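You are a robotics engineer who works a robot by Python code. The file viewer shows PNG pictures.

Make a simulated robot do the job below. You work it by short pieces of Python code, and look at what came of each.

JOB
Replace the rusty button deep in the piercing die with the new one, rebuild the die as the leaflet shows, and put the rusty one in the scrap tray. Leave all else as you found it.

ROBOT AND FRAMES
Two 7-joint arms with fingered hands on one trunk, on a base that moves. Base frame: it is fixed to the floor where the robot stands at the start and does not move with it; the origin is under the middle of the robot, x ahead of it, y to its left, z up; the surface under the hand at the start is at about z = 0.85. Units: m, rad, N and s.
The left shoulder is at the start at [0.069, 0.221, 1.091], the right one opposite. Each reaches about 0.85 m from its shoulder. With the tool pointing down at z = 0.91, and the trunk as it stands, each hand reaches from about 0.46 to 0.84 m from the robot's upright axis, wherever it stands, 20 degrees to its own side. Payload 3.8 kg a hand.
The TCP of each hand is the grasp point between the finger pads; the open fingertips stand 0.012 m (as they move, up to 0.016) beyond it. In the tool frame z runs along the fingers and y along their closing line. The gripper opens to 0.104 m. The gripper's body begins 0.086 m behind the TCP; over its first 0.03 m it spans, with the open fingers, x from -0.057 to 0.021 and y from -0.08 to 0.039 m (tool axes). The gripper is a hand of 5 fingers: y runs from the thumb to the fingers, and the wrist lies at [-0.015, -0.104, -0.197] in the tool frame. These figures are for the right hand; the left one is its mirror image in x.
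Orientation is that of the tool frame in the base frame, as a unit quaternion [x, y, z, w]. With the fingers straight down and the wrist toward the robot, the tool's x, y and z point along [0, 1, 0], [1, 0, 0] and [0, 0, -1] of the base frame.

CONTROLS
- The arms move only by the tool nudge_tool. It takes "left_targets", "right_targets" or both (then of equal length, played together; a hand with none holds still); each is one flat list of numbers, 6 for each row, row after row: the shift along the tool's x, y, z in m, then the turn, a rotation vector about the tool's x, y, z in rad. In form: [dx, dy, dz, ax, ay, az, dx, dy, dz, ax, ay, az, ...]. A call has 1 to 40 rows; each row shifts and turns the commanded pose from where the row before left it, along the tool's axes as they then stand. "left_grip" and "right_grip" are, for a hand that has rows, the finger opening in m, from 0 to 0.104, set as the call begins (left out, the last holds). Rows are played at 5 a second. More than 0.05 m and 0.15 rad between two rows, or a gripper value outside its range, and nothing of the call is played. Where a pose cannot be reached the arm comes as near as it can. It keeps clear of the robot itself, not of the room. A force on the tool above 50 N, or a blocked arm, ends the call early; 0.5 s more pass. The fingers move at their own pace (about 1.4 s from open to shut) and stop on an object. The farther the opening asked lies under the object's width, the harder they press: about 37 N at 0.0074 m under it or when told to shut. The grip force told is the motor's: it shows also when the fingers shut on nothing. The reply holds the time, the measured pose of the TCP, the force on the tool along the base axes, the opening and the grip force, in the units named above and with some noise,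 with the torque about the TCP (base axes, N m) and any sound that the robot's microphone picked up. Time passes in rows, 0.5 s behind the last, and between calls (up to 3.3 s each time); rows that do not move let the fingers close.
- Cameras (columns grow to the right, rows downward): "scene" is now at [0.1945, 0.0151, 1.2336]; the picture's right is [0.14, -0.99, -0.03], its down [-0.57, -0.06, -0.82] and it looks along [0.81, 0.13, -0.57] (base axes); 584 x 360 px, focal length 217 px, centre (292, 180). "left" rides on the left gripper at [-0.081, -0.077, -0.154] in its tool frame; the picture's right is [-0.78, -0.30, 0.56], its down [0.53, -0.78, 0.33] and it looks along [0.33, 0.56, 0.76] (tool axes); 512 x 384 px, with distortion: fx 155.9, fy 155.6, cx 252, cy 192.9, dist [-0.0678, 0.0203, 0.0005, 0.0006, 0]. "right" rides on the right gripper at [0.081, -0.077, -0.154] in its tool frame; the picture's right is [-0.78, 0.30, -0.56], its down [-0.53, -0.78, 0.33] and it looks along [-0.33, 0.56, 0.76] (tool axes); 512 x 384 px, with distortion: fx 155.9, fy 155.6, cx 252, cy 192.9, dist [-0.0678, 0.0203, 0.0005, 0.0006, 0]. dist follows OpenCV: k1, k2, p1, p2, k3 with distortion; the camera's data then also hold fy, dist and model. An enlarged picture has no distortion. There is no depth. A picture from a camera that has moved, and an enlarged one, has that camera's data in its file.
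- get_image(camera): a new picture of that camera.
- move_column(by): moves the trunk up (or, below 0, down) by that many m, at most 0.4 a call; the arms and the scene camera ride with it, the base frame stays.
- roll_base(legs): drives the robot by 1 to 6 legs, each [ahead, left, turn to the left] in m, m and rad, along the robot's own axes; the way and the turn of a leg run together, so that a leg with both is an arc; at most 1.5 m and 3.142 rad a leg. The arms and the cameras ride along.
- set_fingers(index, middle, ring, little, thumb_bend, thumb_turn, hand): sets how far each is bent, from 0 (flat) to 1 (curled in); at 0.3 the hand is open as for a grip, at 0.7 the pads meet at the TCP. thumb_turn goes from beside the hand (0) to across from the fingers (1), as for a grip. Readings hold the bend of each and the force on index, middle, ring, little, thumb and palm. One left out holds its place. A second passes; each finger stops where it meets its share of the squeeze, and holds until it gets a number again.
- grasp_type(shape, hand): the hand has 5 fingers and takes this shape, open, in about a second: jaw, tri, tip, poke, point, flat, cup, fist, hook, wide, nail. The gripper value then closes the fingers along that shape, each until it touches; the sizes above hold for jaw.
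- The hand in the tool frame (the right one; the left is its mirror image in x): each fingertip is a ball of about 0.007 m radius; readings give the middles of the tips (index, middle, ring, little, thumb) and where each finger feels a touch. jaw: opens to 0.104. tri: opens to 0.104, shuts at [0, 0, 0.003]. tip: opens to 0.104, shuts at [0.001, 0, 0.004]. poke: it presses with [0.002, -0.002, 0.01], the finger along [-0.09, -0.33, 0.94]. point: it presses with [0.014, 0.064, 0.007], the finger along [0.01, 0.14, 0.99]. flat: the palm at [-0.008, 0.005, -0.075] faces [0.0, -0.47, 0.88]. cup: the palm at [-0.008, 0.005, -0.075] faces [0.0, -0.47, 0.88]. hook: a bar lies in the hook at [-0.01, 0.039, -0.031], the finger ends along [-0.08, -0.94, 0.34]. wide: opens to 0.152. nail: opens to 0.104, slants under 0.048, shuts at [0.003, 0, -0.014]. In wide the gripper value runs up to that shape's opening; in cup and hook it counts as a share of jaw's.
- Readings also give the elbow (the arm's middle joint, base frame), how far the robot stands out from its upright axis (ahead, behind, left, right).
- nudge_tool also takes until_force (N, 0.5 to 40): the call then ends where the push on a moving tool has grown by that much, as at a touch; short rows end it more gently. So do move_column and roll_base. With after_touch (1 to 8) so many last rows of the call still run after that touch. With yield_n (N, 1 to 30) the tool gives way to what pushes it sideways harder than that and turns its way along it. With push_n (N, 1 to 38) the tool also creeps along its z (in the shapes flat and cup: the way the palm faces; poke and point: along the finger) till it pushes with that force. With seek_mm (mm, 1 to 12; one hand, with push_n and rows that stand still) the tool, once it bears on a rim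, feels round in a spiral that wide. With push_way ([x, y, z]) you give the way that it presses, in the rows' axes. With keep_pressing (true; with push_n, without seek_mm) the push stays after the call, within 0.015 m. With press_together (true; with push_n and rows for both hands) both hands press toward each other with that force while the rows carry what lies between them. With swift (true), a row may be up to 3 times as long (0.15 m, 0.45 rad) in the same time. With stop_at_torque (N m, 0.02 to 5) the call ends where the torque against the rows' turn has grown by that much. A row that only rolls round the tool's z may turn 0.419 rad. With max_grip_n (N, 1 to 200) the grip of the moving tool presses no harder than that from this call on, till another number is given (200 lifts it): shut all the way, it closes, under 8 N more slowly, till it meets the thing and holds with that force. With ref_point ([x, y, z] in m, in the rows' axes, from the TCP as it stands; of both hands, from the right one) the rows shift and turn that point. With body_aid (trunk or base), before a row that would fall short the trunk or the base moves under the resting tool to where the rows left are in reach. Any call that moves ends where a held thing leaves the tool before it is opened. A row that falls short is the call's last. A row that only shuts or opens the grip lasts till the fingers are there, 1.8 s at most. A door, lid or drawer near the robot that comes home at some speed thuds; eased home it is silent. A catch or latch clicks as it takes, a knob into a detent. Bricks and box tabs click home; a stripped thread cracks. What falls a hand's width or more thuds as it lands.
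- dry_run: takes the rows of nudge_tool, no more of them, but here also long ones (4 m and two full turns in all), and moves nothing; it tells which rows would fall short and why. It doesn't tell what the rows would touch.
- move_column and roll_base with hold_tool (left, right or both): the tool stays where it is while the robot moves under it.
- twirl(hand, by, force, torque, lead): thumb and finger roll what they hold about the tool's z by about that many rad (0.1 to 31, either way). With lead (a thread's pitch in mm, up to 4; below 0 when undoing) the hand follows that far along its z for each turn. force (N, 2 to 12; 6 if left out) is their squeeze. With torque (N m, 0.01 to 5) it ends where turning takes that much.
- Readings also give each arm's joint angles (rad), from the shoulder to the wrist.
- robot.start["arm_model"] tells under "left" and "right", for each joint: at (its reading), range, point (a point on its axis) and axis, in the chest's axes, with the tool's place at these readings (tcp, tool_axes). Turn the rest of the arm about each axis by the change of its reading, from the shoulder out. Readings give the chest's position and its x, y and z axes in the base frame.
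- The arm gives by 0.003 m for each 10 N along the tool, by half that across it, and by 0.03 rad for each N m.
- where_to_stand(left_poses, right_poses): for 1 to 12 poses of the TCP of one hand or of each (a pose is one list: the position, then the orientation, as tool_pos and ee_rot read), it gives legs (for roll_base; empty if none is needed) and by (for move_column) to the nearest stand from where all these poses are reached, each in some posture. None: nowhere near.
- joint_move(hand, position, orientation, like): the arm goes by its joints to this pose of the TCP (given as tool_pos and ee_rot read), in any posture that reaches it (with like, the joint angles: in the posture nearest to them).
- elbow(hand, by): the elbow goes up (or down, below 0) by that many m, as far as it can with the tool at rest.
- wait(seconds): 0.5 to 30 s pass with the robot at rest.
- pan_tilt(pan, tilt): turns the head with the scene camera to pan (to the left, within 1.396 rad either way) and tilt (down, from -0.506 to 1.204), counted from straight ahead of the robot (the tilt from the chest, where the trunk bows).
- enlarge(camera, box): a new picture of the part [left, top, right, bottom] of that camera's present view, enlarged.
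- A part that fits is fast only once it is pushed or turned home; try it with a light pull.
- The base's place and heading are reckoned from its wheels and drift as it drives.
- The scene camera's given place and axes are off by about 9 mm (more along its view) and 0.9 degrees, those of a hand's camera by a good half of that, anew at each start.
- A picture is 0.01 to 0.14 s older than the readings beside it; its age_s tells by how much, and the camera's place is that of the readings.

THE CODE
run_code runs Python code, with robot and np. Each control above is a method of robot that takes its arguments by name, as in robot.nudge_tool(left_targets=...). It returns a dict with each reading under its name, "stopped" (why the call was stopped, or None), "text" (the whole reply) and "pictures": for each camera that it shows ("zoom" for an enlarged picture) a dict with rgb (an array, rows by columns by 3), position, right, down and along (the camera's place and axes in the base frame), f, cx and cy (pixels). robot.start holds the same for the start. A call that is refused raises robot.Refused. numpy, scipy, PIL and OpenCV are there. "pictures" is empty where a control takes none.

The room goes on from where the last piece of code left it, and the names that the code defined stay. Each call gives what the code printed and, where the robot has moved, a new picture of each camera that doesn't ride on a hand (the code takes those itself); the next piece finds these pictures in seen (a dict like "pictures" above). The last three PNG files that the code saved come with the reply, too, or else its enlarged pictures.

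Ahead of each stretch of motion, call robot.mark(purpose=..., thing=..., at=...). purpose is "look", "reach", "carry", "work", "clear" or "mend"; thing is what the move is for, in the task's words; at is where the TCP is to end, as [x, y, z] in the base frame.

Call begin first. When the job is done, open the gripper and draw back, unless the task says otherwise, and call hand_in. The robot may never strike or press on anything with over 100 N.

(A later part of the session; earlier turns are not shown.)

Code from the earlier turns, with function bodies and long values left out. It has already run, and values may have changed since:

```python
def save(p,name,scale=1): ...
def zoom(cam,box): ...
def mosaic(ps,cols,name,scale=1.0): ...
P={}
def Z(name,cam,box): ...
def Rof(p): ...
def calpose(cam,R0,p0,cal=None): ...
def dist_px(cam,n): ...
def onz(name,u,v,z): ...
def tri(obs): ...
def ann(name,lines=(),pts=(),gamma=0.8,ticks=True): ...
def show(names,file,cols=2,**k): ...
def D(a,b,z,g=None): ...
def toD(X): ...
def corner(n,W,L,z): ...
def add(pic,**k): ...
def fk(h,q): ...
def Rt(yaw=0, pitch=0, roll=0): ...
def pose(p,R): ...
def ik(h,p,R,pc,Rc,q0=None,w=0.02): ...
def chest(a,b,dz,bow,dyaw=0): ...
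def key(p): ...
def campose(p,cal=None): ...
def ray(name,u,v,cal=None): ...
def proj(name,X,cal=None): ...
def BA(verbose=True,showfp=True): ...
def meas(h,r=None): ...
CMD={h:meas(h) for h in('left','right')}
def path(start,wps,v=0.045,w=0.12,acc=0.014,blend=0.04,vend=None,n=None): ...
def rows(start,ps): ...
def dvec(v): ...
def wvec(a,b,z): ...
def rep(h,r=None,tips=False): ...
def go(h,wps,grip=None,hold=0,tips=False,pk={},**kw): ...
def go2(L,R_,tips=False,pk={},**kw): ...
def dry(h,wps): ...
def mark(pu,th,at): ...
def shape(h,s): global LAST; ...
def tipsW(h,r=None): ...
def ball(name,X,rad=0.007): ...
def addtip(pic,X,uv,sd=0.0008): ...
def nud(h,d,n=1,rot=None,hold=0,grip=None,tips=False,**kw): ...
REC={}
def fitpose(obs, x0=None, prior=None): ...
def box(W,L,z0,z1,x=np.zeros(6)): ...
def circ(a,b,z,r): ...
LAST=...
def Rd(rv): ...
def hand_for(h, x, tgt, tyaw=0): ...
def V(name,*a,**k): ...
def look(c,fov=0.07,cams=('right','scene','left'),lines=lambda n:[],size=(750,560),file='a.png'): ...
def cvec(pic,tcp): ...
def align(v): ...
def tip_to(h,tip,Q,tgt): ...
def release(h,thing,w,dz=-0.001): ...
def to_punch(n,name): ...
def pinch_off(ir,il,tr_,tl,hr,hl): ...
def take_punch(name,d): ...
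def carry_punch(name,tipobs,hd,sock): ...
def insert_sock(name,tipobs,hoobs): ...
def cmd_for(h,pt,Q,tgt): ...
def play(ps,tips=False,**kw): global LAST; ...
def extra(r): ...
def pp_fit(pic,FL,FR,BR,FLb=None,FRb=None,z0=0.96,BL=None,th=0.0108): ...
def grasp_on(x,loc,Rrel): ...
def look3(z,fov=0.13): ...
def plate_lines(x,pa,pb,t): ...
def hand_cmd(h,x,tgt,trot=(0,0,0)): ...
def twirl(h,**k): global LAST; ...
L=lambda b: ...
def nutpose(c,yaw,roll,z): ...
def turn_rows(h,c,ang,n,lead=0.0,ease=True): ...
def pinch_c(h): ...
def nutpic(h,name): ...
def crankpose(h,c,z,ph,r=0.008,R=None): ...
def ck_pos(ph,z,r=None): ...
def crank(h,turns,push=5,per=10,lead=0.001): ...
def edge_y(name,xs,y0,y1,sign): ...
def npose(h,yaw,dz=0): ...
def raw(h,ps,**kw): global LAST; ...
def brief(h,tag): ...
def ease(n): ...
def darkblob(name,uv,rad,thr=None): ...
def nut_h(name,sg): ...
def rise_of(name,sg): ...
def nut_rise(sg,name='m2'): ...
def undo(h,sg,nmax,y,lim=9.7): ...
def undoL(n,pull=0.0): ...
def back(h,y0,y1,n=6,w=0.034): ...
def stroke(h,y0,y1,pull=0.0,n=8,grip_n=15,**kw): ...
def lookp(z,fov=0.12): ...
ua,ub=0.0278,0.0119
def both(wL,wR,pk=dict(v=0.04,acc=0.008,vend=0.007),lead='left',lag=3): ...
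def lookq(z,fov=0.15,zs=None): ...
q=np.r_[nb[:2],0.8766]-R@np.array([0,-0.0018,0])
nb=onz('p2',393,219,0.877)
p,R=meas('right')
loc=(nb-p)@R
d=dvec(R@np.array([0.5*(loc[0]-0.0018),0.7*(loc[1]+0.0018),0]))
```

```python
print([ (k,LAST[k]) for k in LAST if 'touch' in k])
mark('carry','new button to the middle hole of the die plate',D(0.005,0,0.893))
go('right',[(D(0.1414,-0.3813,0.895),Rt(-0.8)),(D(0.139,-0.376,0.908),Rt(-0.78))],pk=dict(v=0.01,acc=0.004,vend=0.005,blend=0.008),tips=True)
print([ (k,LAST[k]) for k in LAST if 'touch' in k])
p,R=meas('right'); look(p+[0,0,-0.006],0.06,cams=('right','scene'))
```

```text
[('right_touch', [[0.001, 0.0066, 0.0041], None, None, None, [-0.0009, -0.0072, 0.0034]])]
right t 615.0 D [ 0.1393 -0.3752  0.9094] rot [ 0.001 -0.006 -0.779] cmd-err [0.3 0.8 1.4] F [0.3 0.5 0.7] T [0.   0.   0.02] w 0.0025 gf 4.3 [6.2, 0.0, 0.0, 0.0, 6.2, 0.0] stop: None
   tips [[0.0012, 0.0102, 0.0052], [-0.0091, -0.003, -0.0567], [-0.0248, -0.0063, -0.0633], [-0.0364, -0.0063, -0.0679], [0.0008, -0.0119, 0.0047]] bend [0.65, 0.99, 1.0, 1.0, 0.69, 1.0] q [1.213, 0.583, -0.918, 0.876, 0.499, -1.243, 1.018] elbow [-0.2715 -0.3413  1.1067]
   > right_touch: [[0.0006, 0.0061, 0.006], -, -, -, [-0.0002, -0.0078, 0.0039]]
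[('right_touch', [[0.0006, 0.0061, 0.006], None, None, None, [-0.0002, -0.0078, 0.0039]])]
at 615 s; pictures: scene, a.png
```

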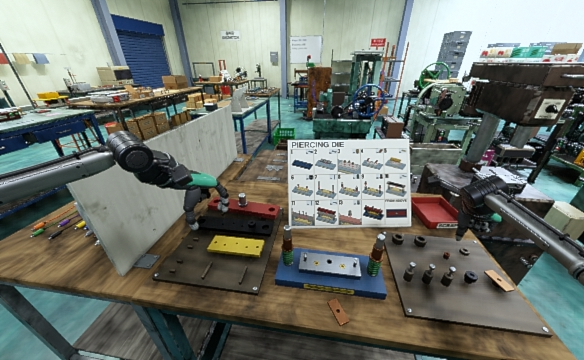

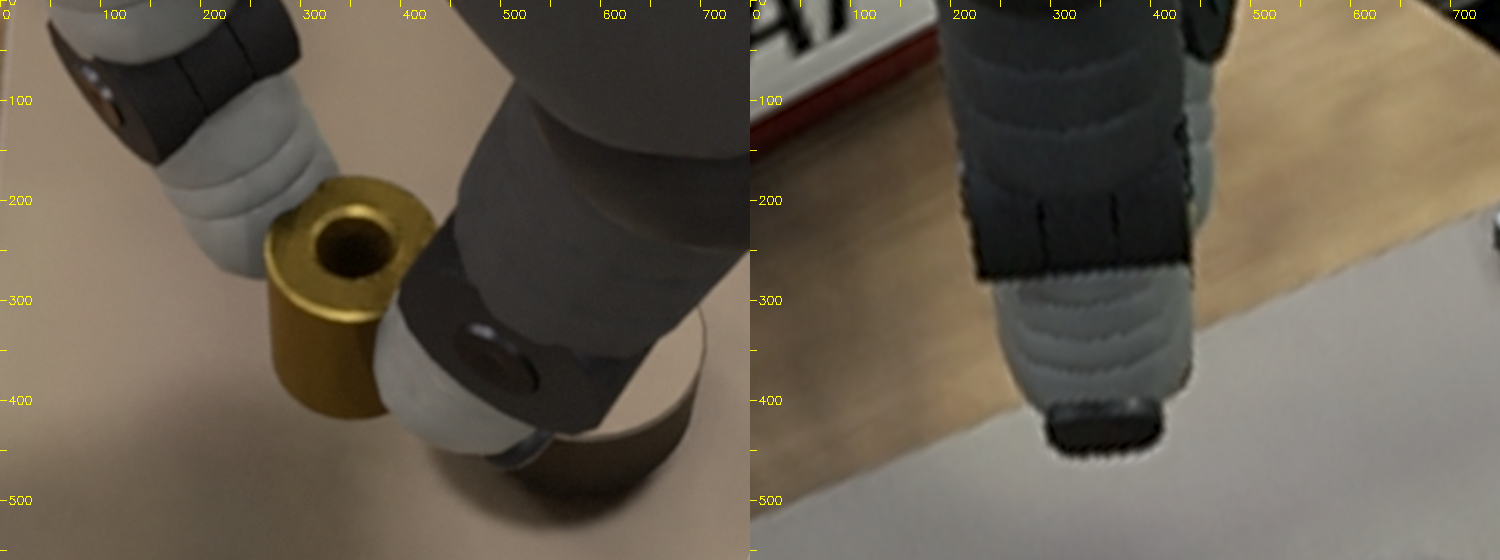

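```python
old=P['vr']; P['q1']=old
r=robot.get_image(camera='right')
p,R=meas('right'); 
V('q2','right',p+[0,0,-0.006],0.06)
print([k for k in r.keys()][:60])
print(r.get('right_touch'),r.get('time_s'))
# button pose in the tool frame from the single view: ray through top centre, cut by tool plane y=mid of touches
for nm,uv in (('q1',(352,246)),):
    o,d=ray(nm,*uv); ol=R.T@(o-p); dl=R.T@d
    for y in (-0.001,0.0): 
        t=(y-ol[1])/dl[1]; print(y,(ol+t*dl).round(4))
    for x in (0.0,0.001): 
        t=(x-ol[0])/dl[0]; print('x',x,(ol+t*dl).round(4))
c=toD(p)
show(['q1','q2'],'a.png',lines=[circ(c[0],c[1],c[2]-0.002,0.007),circ(c[0],c[1],c[2]-0.018,0.007)])
```

```text
['stopped', 'text', 'taken', 'pictures']
None None
-0.001 [ 0.0036 -0.001  -0.0035]
0.0 [ 0.0026  0.     -0.0014]
x 0.0 [0.     0.0025 0.0037]
x 0.001 [0.001  0.0015 0.0017]
at 615 s; pictures: a.png
```

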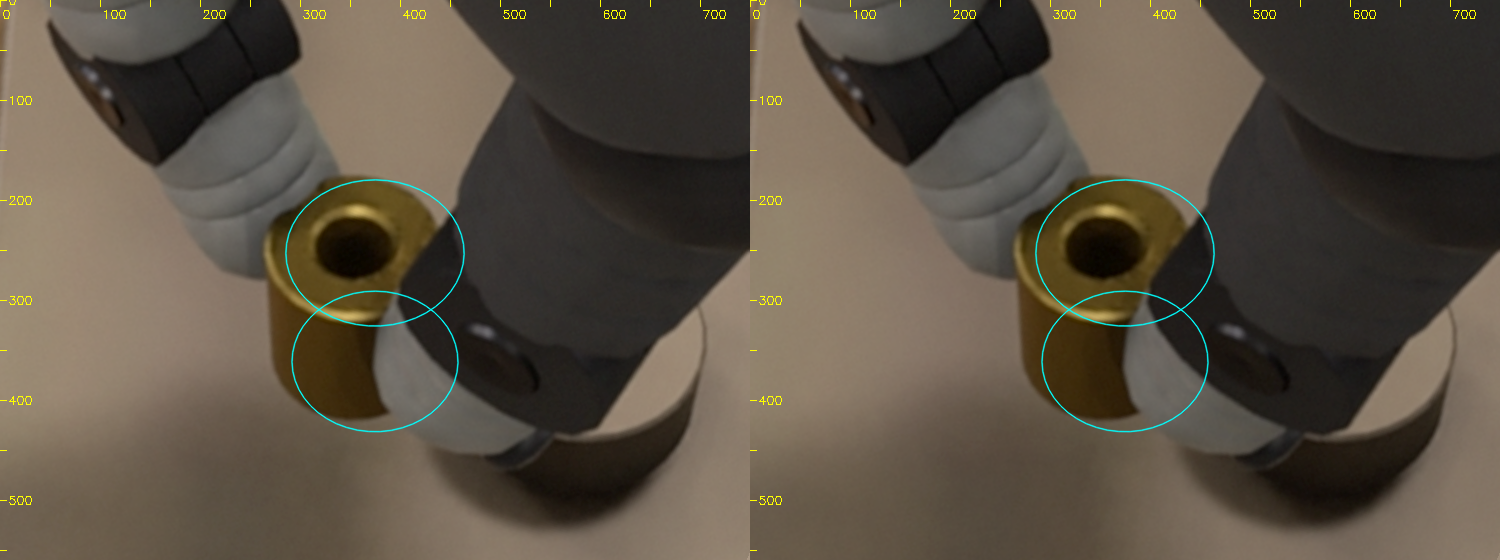

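```python
wps=[(D(0.12,-0.33,0.955),Rt(-0.75)),(D(0.088,-0.22,0.962),Rt(-0.7)),(D(0.085,-0.08,0.962),Rt(-0.65)),(D(0.012,-0.003,0.945),Rt(-0.65)),(D(0.005,0.0,0.915),Rt(-0.65))]
pk=dict(v=0.03,acc=0.006,vend=0.004,blend=0.04)
t=robot.dry_run(right_targets=rows(CMD['right'],path(CMD['right'],wps,**pk)))['text']; print(t.split('\n')[0])
if 'every row is in reach' in t:
    go('right',wps,pk=pk,tips=True)
    look(D(0.005,0,0.897),0.06,lines=lambda n:[circ(0.005,0,0.8905,0.0073)])
else: print(t)
```

```text
every row is in reach
right t 619.5 D [ 0.0025 -0.0008  0.9139] rot [-0.003 -0.    -0.648] cmd-err [-2.5 -0.8 -1.1] F [1.  0.8 1.2] T [ 0.03 -0.    0.01] w 0.003 gf 4.7 [6.4, 0.1, 0.1, 0.0, 6.4, 0.0] stop: None
   tips [[0.0012, 0.0102, 0.0052], [-0.0091, -0.003, -0.0567], [-0.0248, -0.0063, -0.0633], [-0.0364, -0.0063, -0.0679], [0.0008, -0.0119, 0.0047]] bend [0.65, 0.99, 1.0, 1.0, 0.69, 1.0] q [1.107, 0.185, -1.136, 1.466, 0.321, -1.852, 1.574] elbow [-0.2573 -0.2253  1.059 ]
   > right_touch: [[0.0013, 0.0072, 0.0051], -, -, -, [-0.0002, -0.0067, 0.0041]]
at 620 s; pictures: scene, a.png
```

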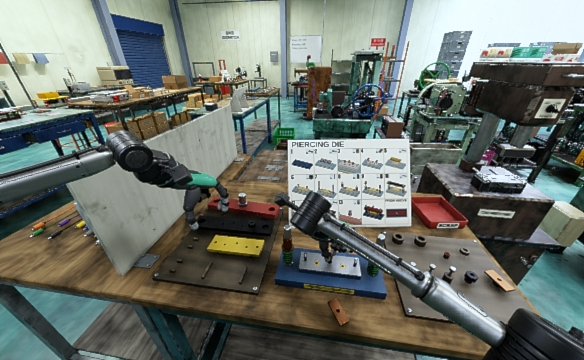

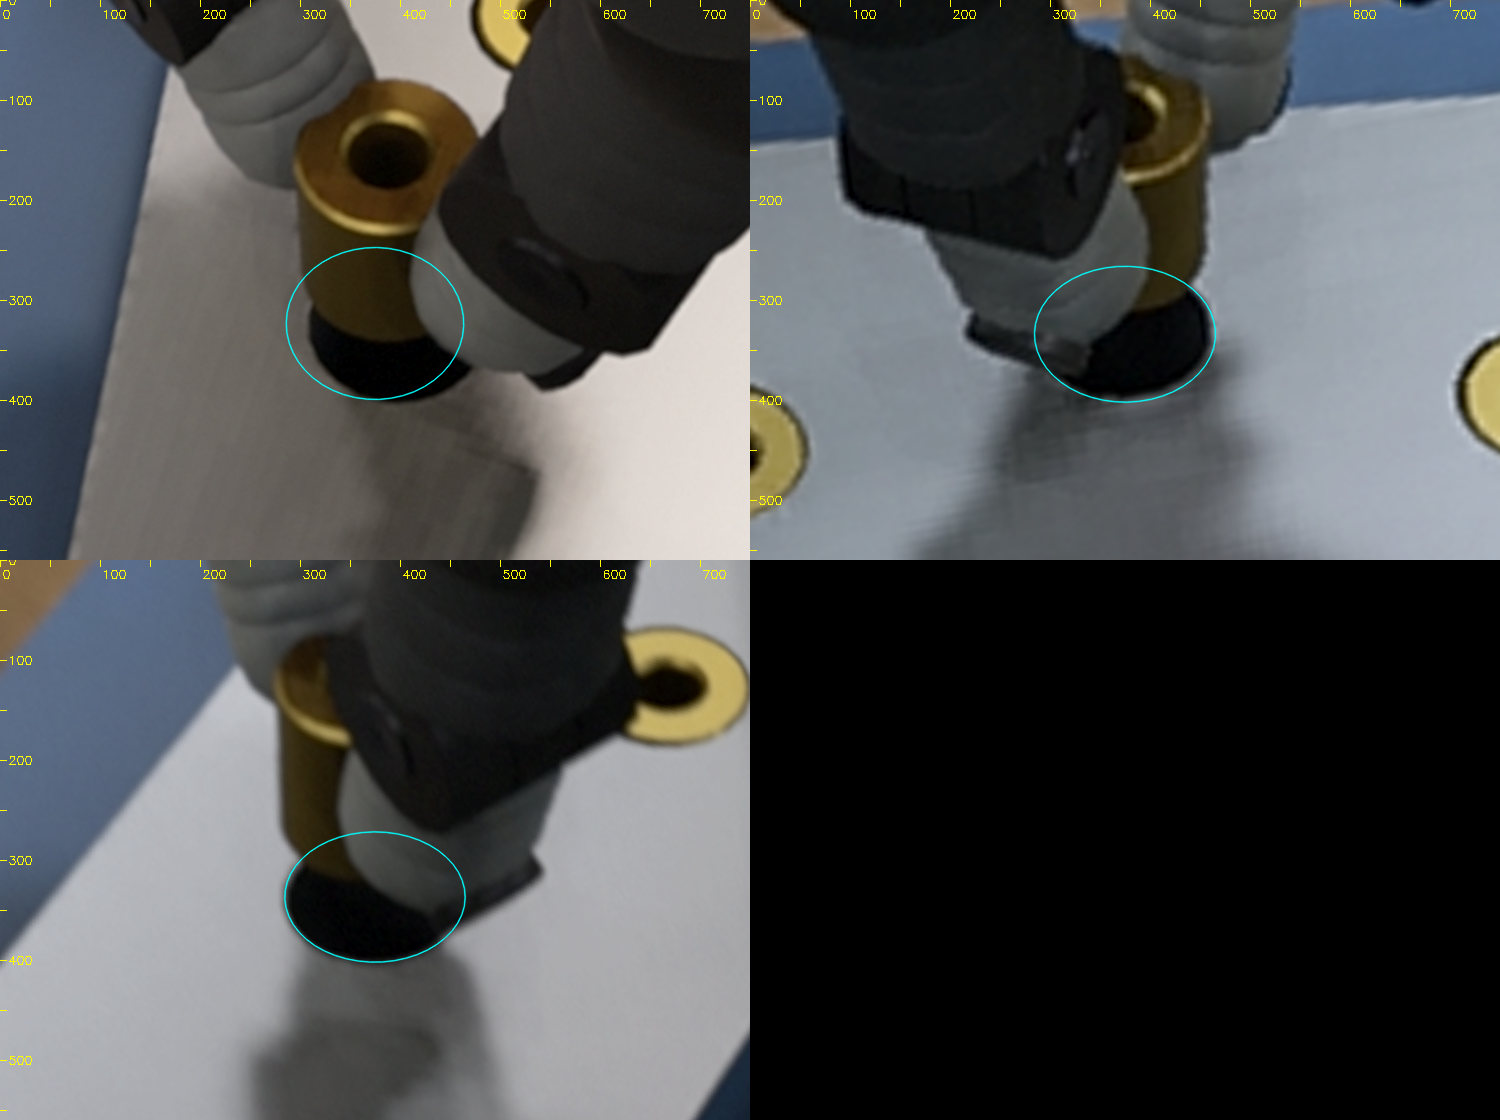

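```python
nud('right',(-0.00065,-0.00025,-0.0075),3)
look(D(0.005,0,0.893),0.05,lines=lambda n:[])
```

```text
right t 620.4 D [ 0.0041 -0.0016  0.9083] rot [-0.002  0.001 -0.648] cmd-err [ 0.6 -1.   1.2] F [-0.1  0.3  0. ] T [-0.01  0.01 -0.04] w 0.003 gf 4.4 [6.5, 0.0, 0.0, 0.1, 6.5, 0.0] stop: None
   > right_touch: [[0.001, 0.0067, 0.0049], -, -, -, [-0.0003, -0.0058, 0.0036]]
at 620 s; pictures: scene, a.png
```

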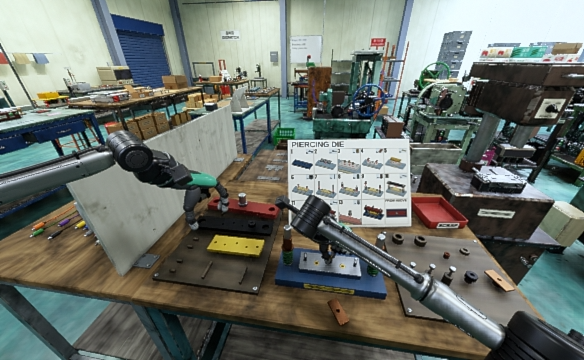

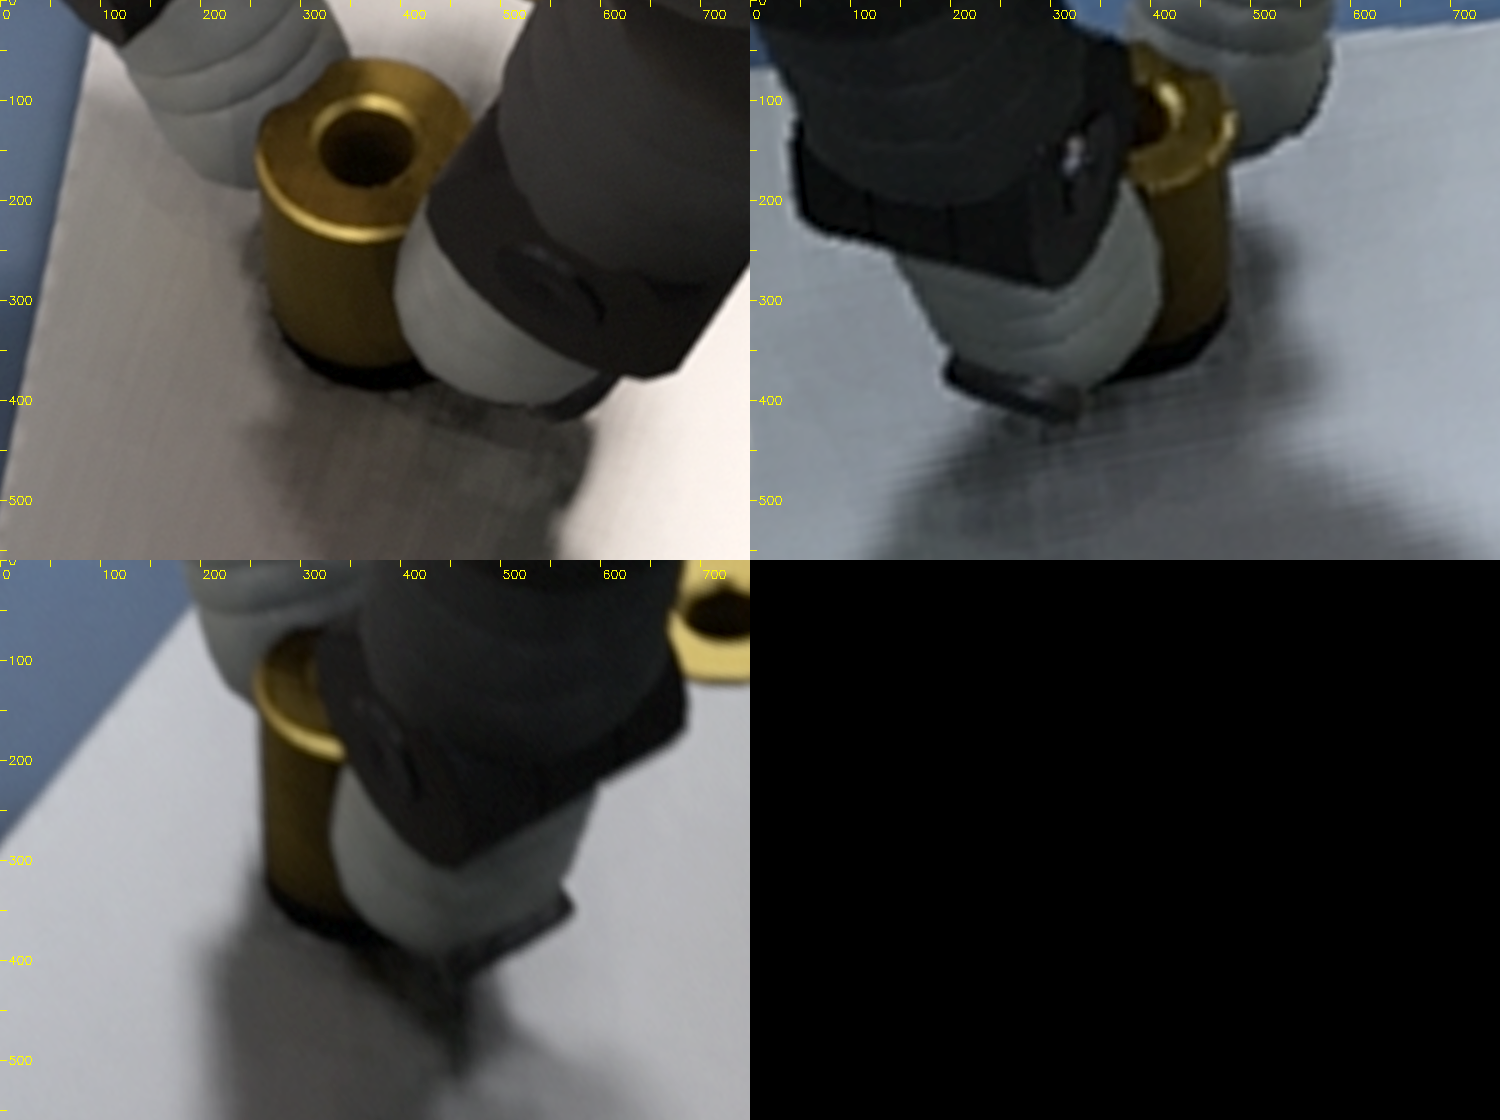

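```python
p,R=CMD['right']
mark('carry','new button into the middle hole',p+wvec(-0.0004,0.0001,-0.0075))
ps=[(p+wvec(-0.0004,0.0001,-0.001-0.0011*k),R) for k in range(7)]
play({'right':ps},until_force=2.5)
look(D(0.005,0,0.893),0.05)
```

```text
right t 621.7 D [ 0.0026 -0.001   0.9057] rot [-0.003 -0.    -0.648] cmd-err [-0.7 -0.2  5.8] F [-0.4 -0.3 -0.2] T [ 0.01  0.   -0.02] w 0.0033 gf 4.6 [6.5, 0.0, 0.0, 0.1, 6.5, 0.0] stop: stopped in row 4 (right hand): the force on the tool changed by as much as was asked; the commanded pose now lies on the row's line, as far along as the tool got
   > right_touch: [[0.0012, 0.006, 0.0054], -, -, -, [-0.0002, -0.0076, 0.0032]]
at 622 s; pictures: scene, a.png
```

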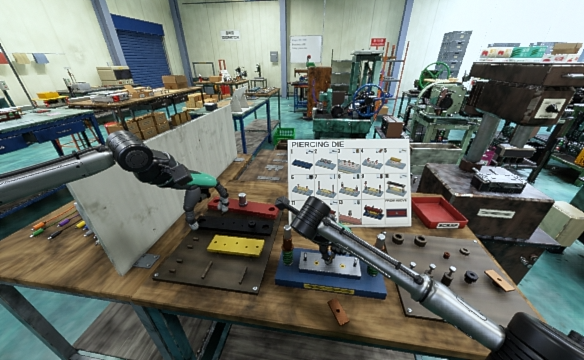

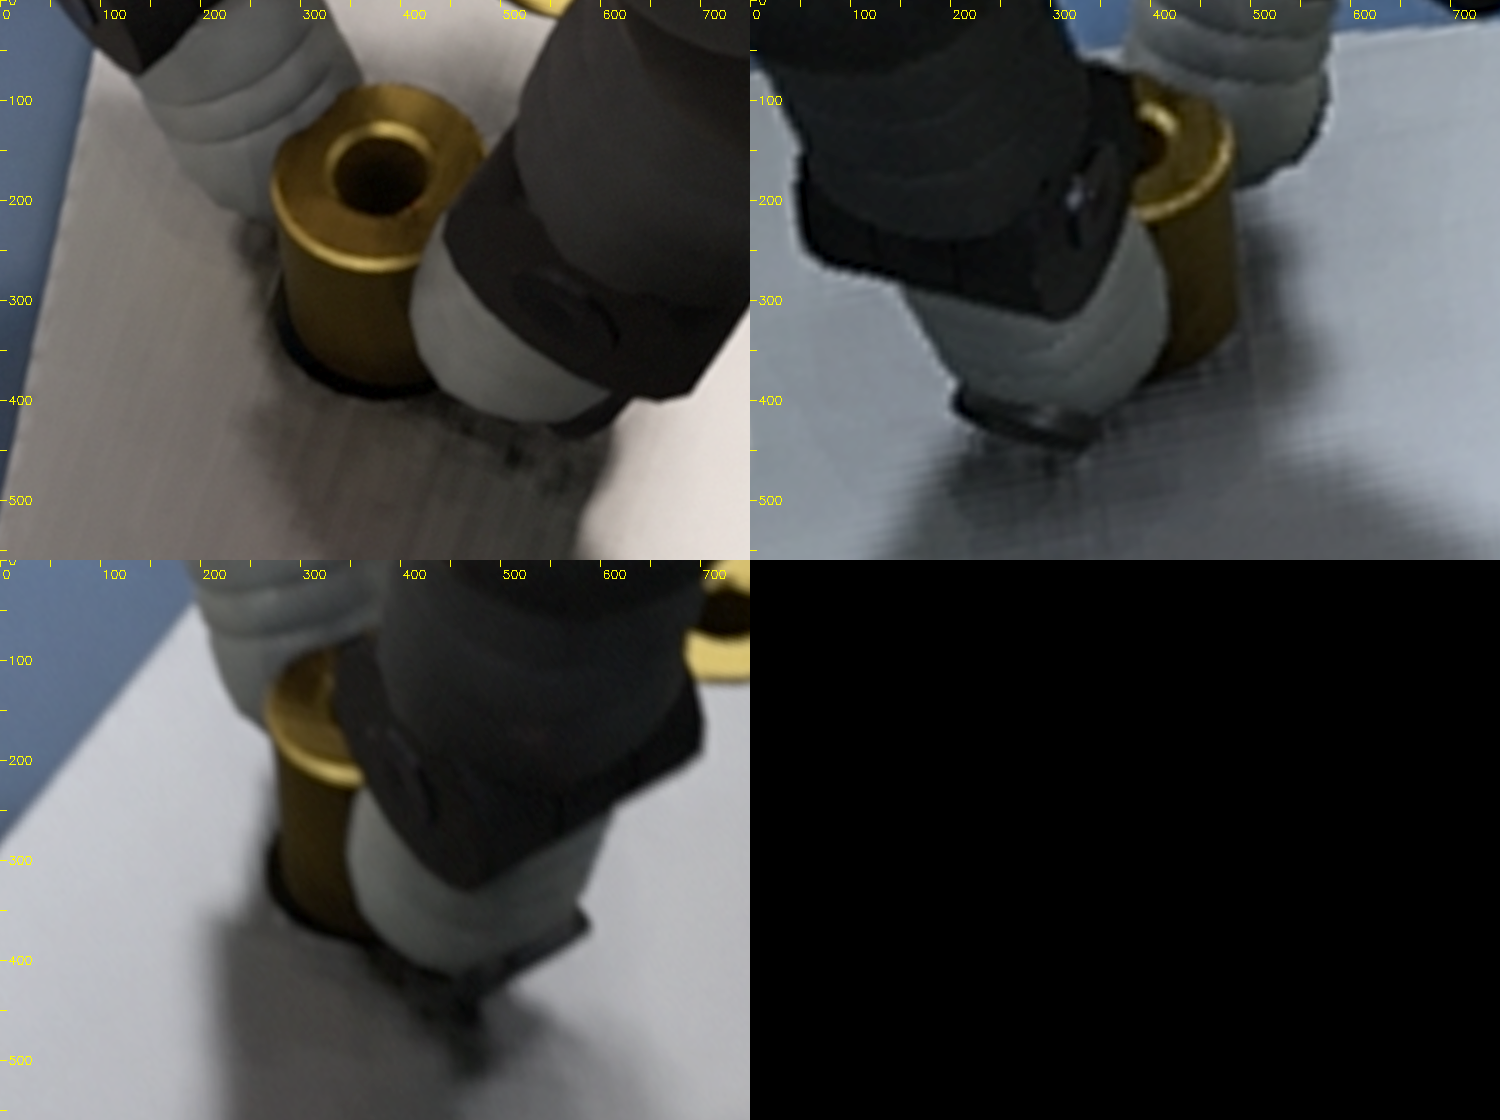

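```python
p,R=CMD['right']
ps=[(p+wvec(0.0004,0.00085,0.0003),R)]*2+[(p+wvec(0.0004,0.00085,-0.0008*k),R) for k in range(1,7)]
play({'right':ps},until_force=2.5)
look(D(0.005,0,0.893),0.05)
```

```text
right t 623.7 D [0.0029 0.0004 0.9047] rot [-0.003 -0.    -0.648] cmd-err [-0.1  0.6  3.8] F [-0.1 -0.7  1.1] T [-0.01  0.02 -0.02] w 0.0038 gf 4.3 [7.5, 0.0, 0.0, 0.0, 6.8, 0.0] stop: stopped in row 7 (right hand): the force on the tool changed by as much as was asked; the commanded pose now lies on the row's line, as far along as the tool got
   > right_touch: [[0.0016, 0.0069, 0.0065], -, -, -, [0.0, -0.007, 0.0044]]
at 624 s; pictures: scene, a.png
```

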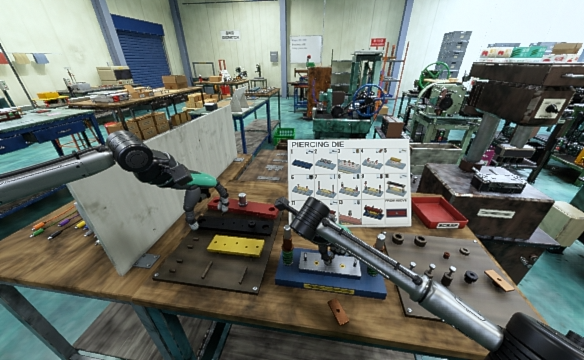

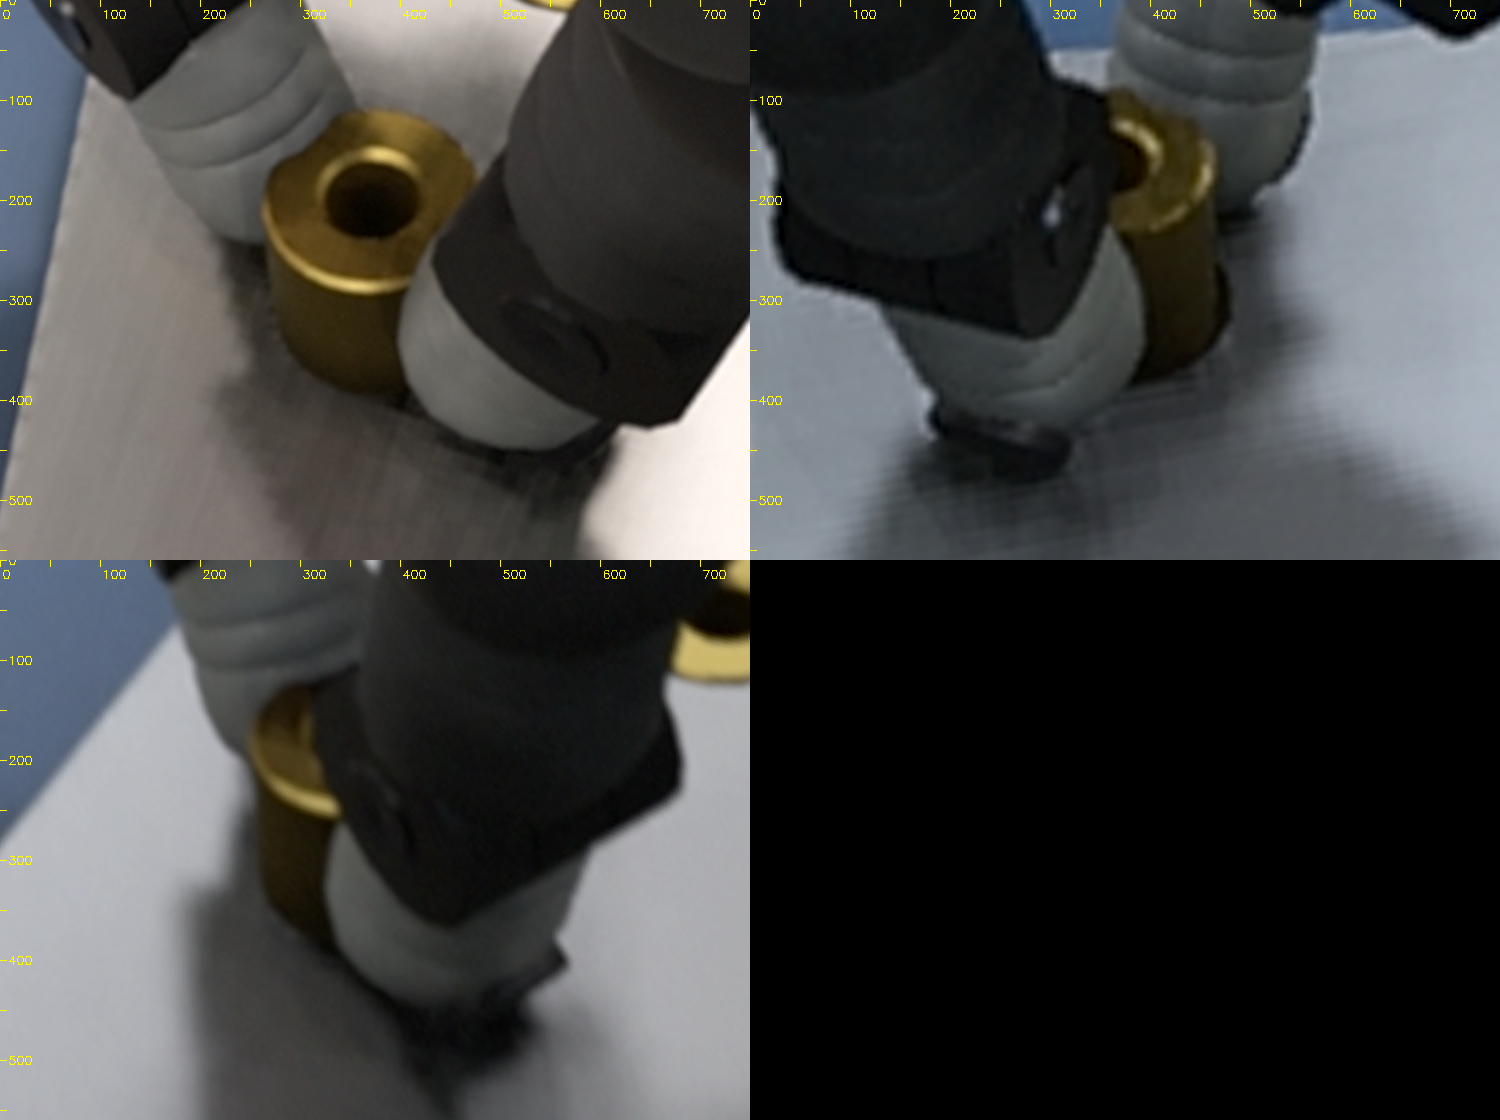

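```python
p,R=CMD['right']
ps=[(p+wvec(-0.00055*k/5,-0.00065*k/5,0),R) for k in range(1,6)]; ps+=[ps[-1]]*1
play({'right':ps},push_n=2,tips=True)
look(D(0.005,0,0.893),0.05)
```

```text
right t 625.2 D [ 0.0021 -0.0017  0.9043] rot [-0.003 -0.    -0.648] cmd-err [-0.2 -1.5 -0.4] F [0.1 1.  0.8] T [ 0.02 -0.03 -0.01] w 0.0038 gf 4.5 [7.7, 0.1, 0.0, 0.0, 6.8, 0.0] stop: None
   tips [[0.0012, 0.0102, 0.0052], [-0.0091, -0.003, -0.0567], [-0.0248, -0.0063, -0.0633], [-0.0364, -0.0063, -0.0679], [0.0008, -0.0119, 0.0047]] bend [0.65, 0.99, 1.0, 1.0, 0.69, 1.0] q [1.089, 0.185, -1.141, 1.457, 0.305, -1.833, 1.58] elbow [-0.26   -0.2227  1.052 ]
   > right_touch: [[0.0007, 0.0066, 0.0059], -, -, -, [-0.0012, -0.0066, 0.0037]]
at 625 s; pictures: scene, a.png
```

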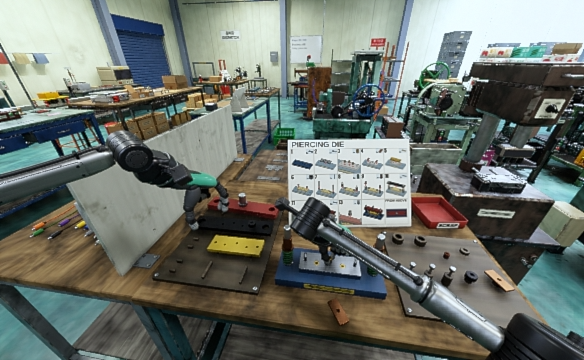

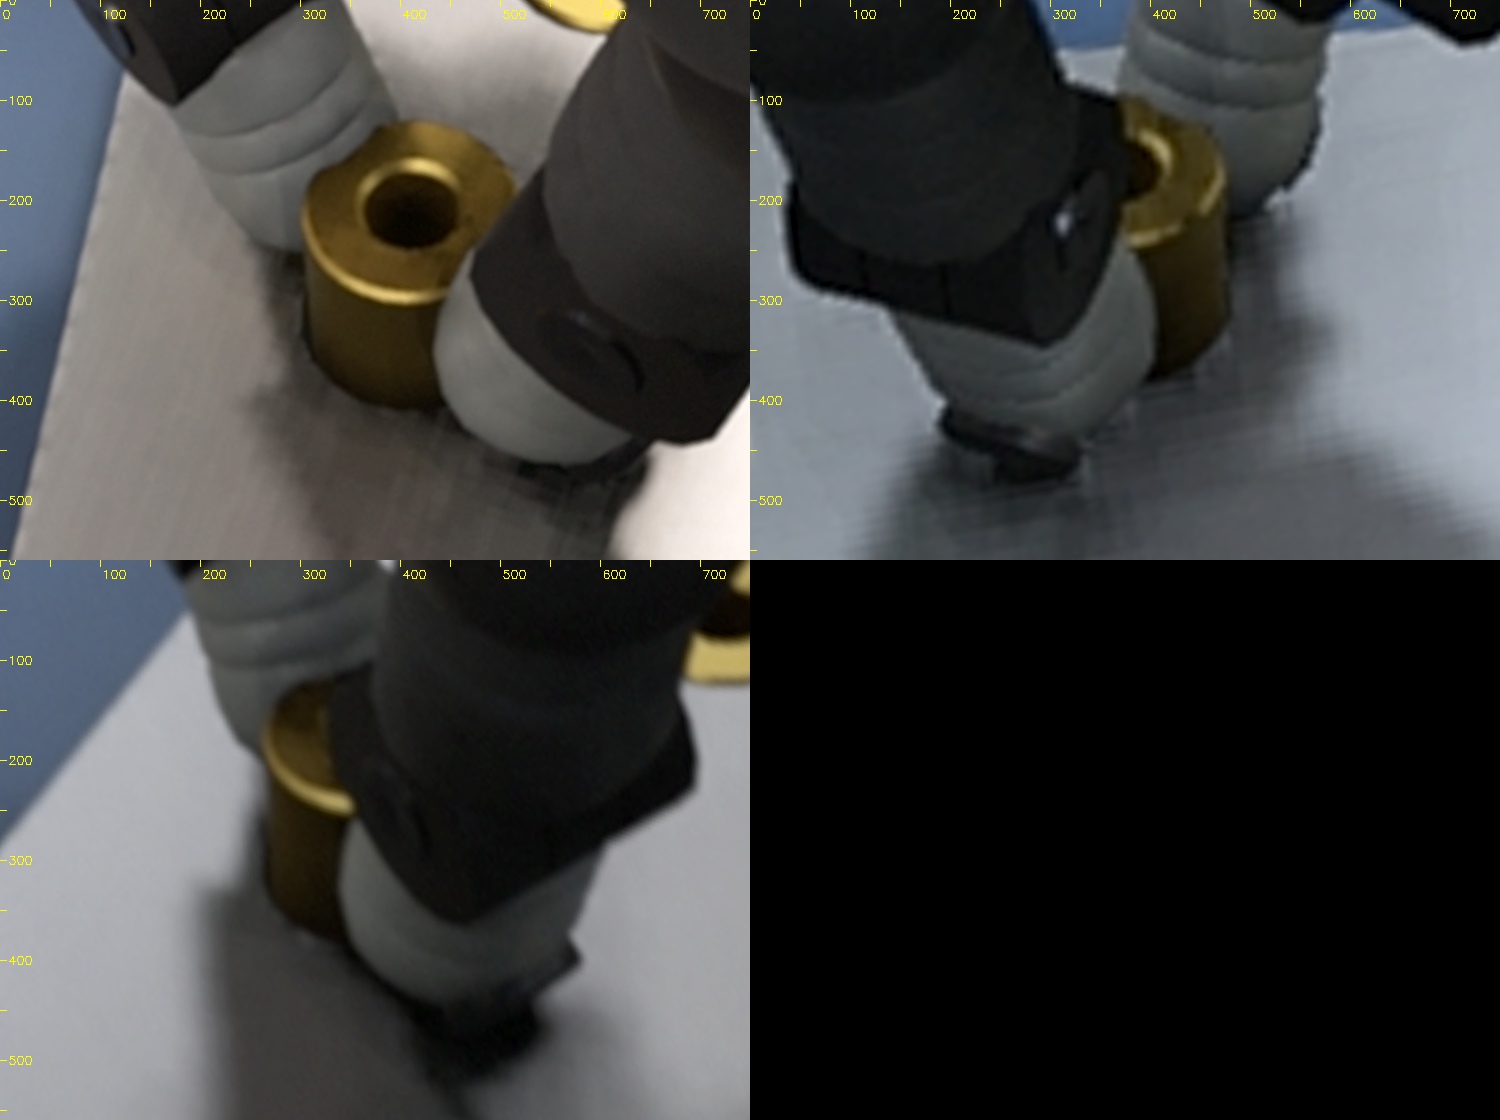

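```python
CMD['right']=meas('right')
p,R=CMD['right']
mark('clear','new button',p+[0,0,0.001])
play({'right':[(p+[0,0,0.0003],R),(p+[0,0,0.0003],R),(p+[0,0,0.001],R)]},right_grip=0.024)
look(D(0.005,0,0.893),0.05)
```

```text
right t 627.2 D [ 0.0025 -0.0021  0.9047] rot [-0.003 -0.    -0.648] cmd-err [ 0.4 -0.4 -0.6] F [-0.4  0.4 -0.8] T [-0.02  0.04  0.  ] w 0.0255 gf 0.0 [0.0, 0.1, 0.0, 0.1, 0.0, 0.0] stop: None
at 627 s; pictures: scene, a.png
```

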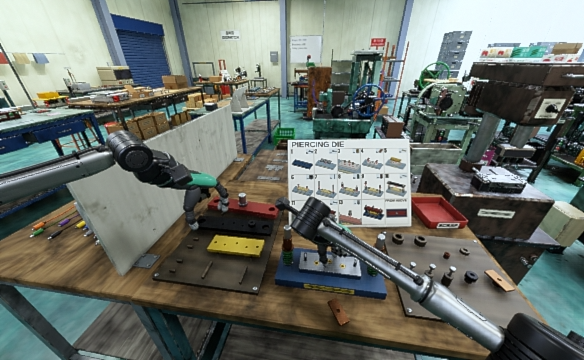

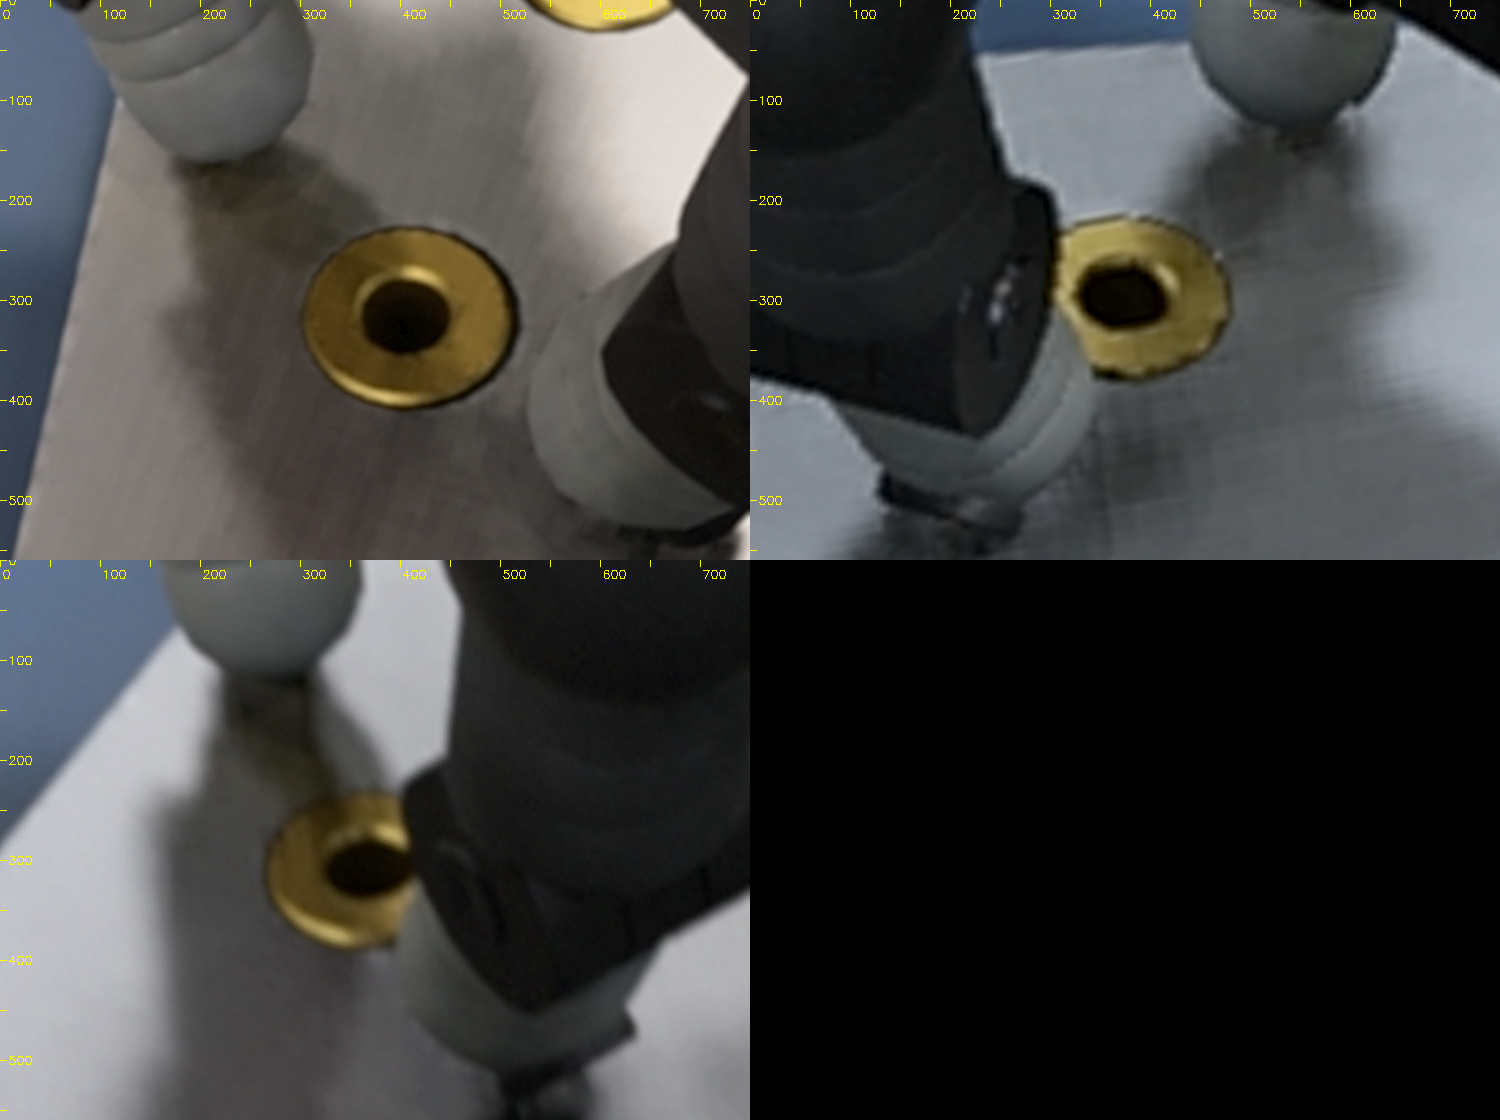

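```python
xs=REC['sp_table']; yawp=xs[5]-np.pi/2
mark('mend','fallen spacer on the table',D(xs[0],xs[1],0.872))
shape('left','nail')
CMD['right']=(CMD['right'][0],Rt(-0.65))
wR=[(D(0.004,-0.002,0.95),Rt(-0.62)),(D(0.085,-0.07,0.975),Rt(-0.5)),(D(0.085,-0.20,0.975),Rt(-0.2)),(D(0.0195,-0.413,0.945),Rt(0.3)),(D(0.0195,-0.413,0.92),Rt(0.3))]
wL=[(D(-0.10,0.20,1.02),Rt(-0.6)),(D(xs[0]-0.005,xs[1]+0.02,0.93),Rt(yawp)),(D(xs[0],xs[1],0.872),Rt(yawp))]
PS,ok=both(wL,wR,pk=dict(v=0.04,acc=0.008,vend=0.007),lead='right',lag=1); print(ok,yawp)
for a,b in zip(PS['left'],PS['right']): print(toD(a[0]).round(3),toD(b[0]).round(3),np.linalg.norm(a[0]-b[0]).round(3))
```

```text
left t 628.1 D [-0.0197  0.2988  1.0275] rot [ 0.002 -0.001 -0.396] cmd-err [ 1.  -0.6 -2. ] F [-0.4 -0.1  0.2] T [-0.01 -0.    0.  ] w 0.0948 gf 0.0 [0.1, 0.1, 0.0, 0.0, 0.0, 0.1] stop: None
   tips [[0.0003, 0.0579, 0.0024], [0.0092, -0.003, -0.0451], [0.0254, -0.0068, -0.0552], [0.0374, -0.0075, -0.0621], [0.0, -0.0598, 0.0008]] bend [0.31, 0.92, 0.95, 0.96, 0.17, 0.99] q [1.623, 1.26, -1.457, 1.866, 1.436, -1.019, 0.243] elbow [-0.3969  0.5104  1.2013]
20 min tcp 0.32 min cam 0.212
every row is in reach
True -1.0519899520326574
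[-0.021  0.299  1.03 ] [ 0.003 -0.002  0.913] 0.324
[-0.021  0.299  1.03 ] [ 0.005 -0.003  0.927] 0.32
[-0.021  0.299  1.03 ] [ 0.013 -0.01   0.946] 0.322
[-0.021  0.299  1.03 ] [ 0.033 -0.027  0.959] 0.338
[-0.025  0.294  1.029] [ 0.06  -0.049  0.967] 0.359
[-0.034  0.283  1.028] [ 0.08  -0.077  0.973] 0.381
[-0.047  0.266  1.026] [ 0.085 -0.107  0.975] 0.4
[-0.065  0.244  1.024] [ 0.085 -0.138  0.975] 0.414
[-0.086  0.217  1.021] [ 0.085 -0.169  0.975] 0.424
[-0.099  0.187  1.013] [ 0.083 -0.2    0.974] 0.429
[-0.101  0.156  1.   ] [ 0.076 -0.23   0.971] 0.426
[-0.102  0.126  0.987] [ 0.067 -0.26   0.967] 0.422
[-0.103  0.096  0.974] [ 0.058 -0.289  0.962] 0.418
[-0.104  0.066  0.96 ] [ 0.048 -0.319  0.958] 0.414
[-0.104  0.036  0.947] [ 0.039 -0.349  0.954] 0.411
[-0.105  0.01   0.931] [ 0.031 -0.374  0.95 ] 0.409
[-0.104 -0.006  0.911] [ 0.025 -0.395  0.948] 0.412
[-0.102 -0.014  0.892] [ 0.021 -0.409  0.939] 0.416
[-0.101 -0.019  0.879] [ 0.02  -0.413  0.927] 0.415
[-0.1   -0.021  0.872] [ 0.019 -0.413  0.92 ] 0.413
at 629 s; pictures: scene
```

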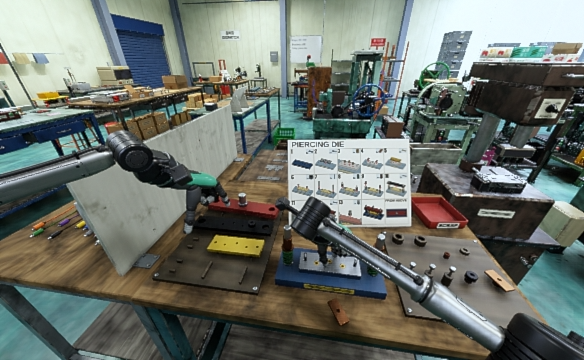

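```python
mark('reach','spacers (left hand to the fallen one, right hand to the parked one)',D(xs[0],xs[1],0.872))
play(PS,left_grip=0.034,tips=True)
spx=xs.copy()
look(D(xs[0],xs[1],0.865),0.11,cams=('left','scene'),lines=lambda n:box(ua,ub,-0.006,0,xs))
```

```text
left t 633.2 D [-0.099  -0.0233  0.8696] rot [ 0.004  0.002 -1.046] cmd-err [ 1.5 -2.1 -2.4] F [0.1 0.3 0.4] T [ 0.01 -0.05 -0.01] w 0.0345 gf 0.1 [0.0, 0.0, 0.0, 0.0, 0.0, 0.1] stop: None
   tips [[-0.0016, 0.0243, -0.0139], [0.0096, -0.0043, -0.0467], [0.0254, -0.0068, -0.0552], [0.0362, -0.0076, -0.0611], [-0.0013, -0.0244, -0.0149]] bend [0.68, 0.93, 0.95, 0.96, 0.48, 1.0] q [1.384, 0.559, -1.646, 1.798, 1.103, -0.792, 0.312] elbow [-0.2612  0.3722  1.1265]
right t 633.2 D [ 0.0206 -0.4142  0.9194] rot [-0.     0.003  0.303] cmd-err [ 1.1 -1.2 -0.6] F [-0.9  0.3  0. ] T [-0.02  0.   -0.01] w 0.0255 gf 0.0 [0.1, 0.0, 0.1, 0.0, 0.0, 0.0] stop: None
   tips [[-0.0002, 0.0193, 0.0046], [-0.0093, -0.0043, -0.0475], [-0.0256, -0.0069, -0.0552], [-0.0359, -0.0079, -0.0616], [0.0, -0.0209, 0.0031]] bend [0.6, 0.93, 0.95, 0.96, 0.6, 1.0] q [0.84, 1.15, -0.702, 1.374, 1.417, -0.977, -0.271] elbow [-0.4044 -0.4558  1.1167]
at 633 s; pictures: scene, a.png
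```

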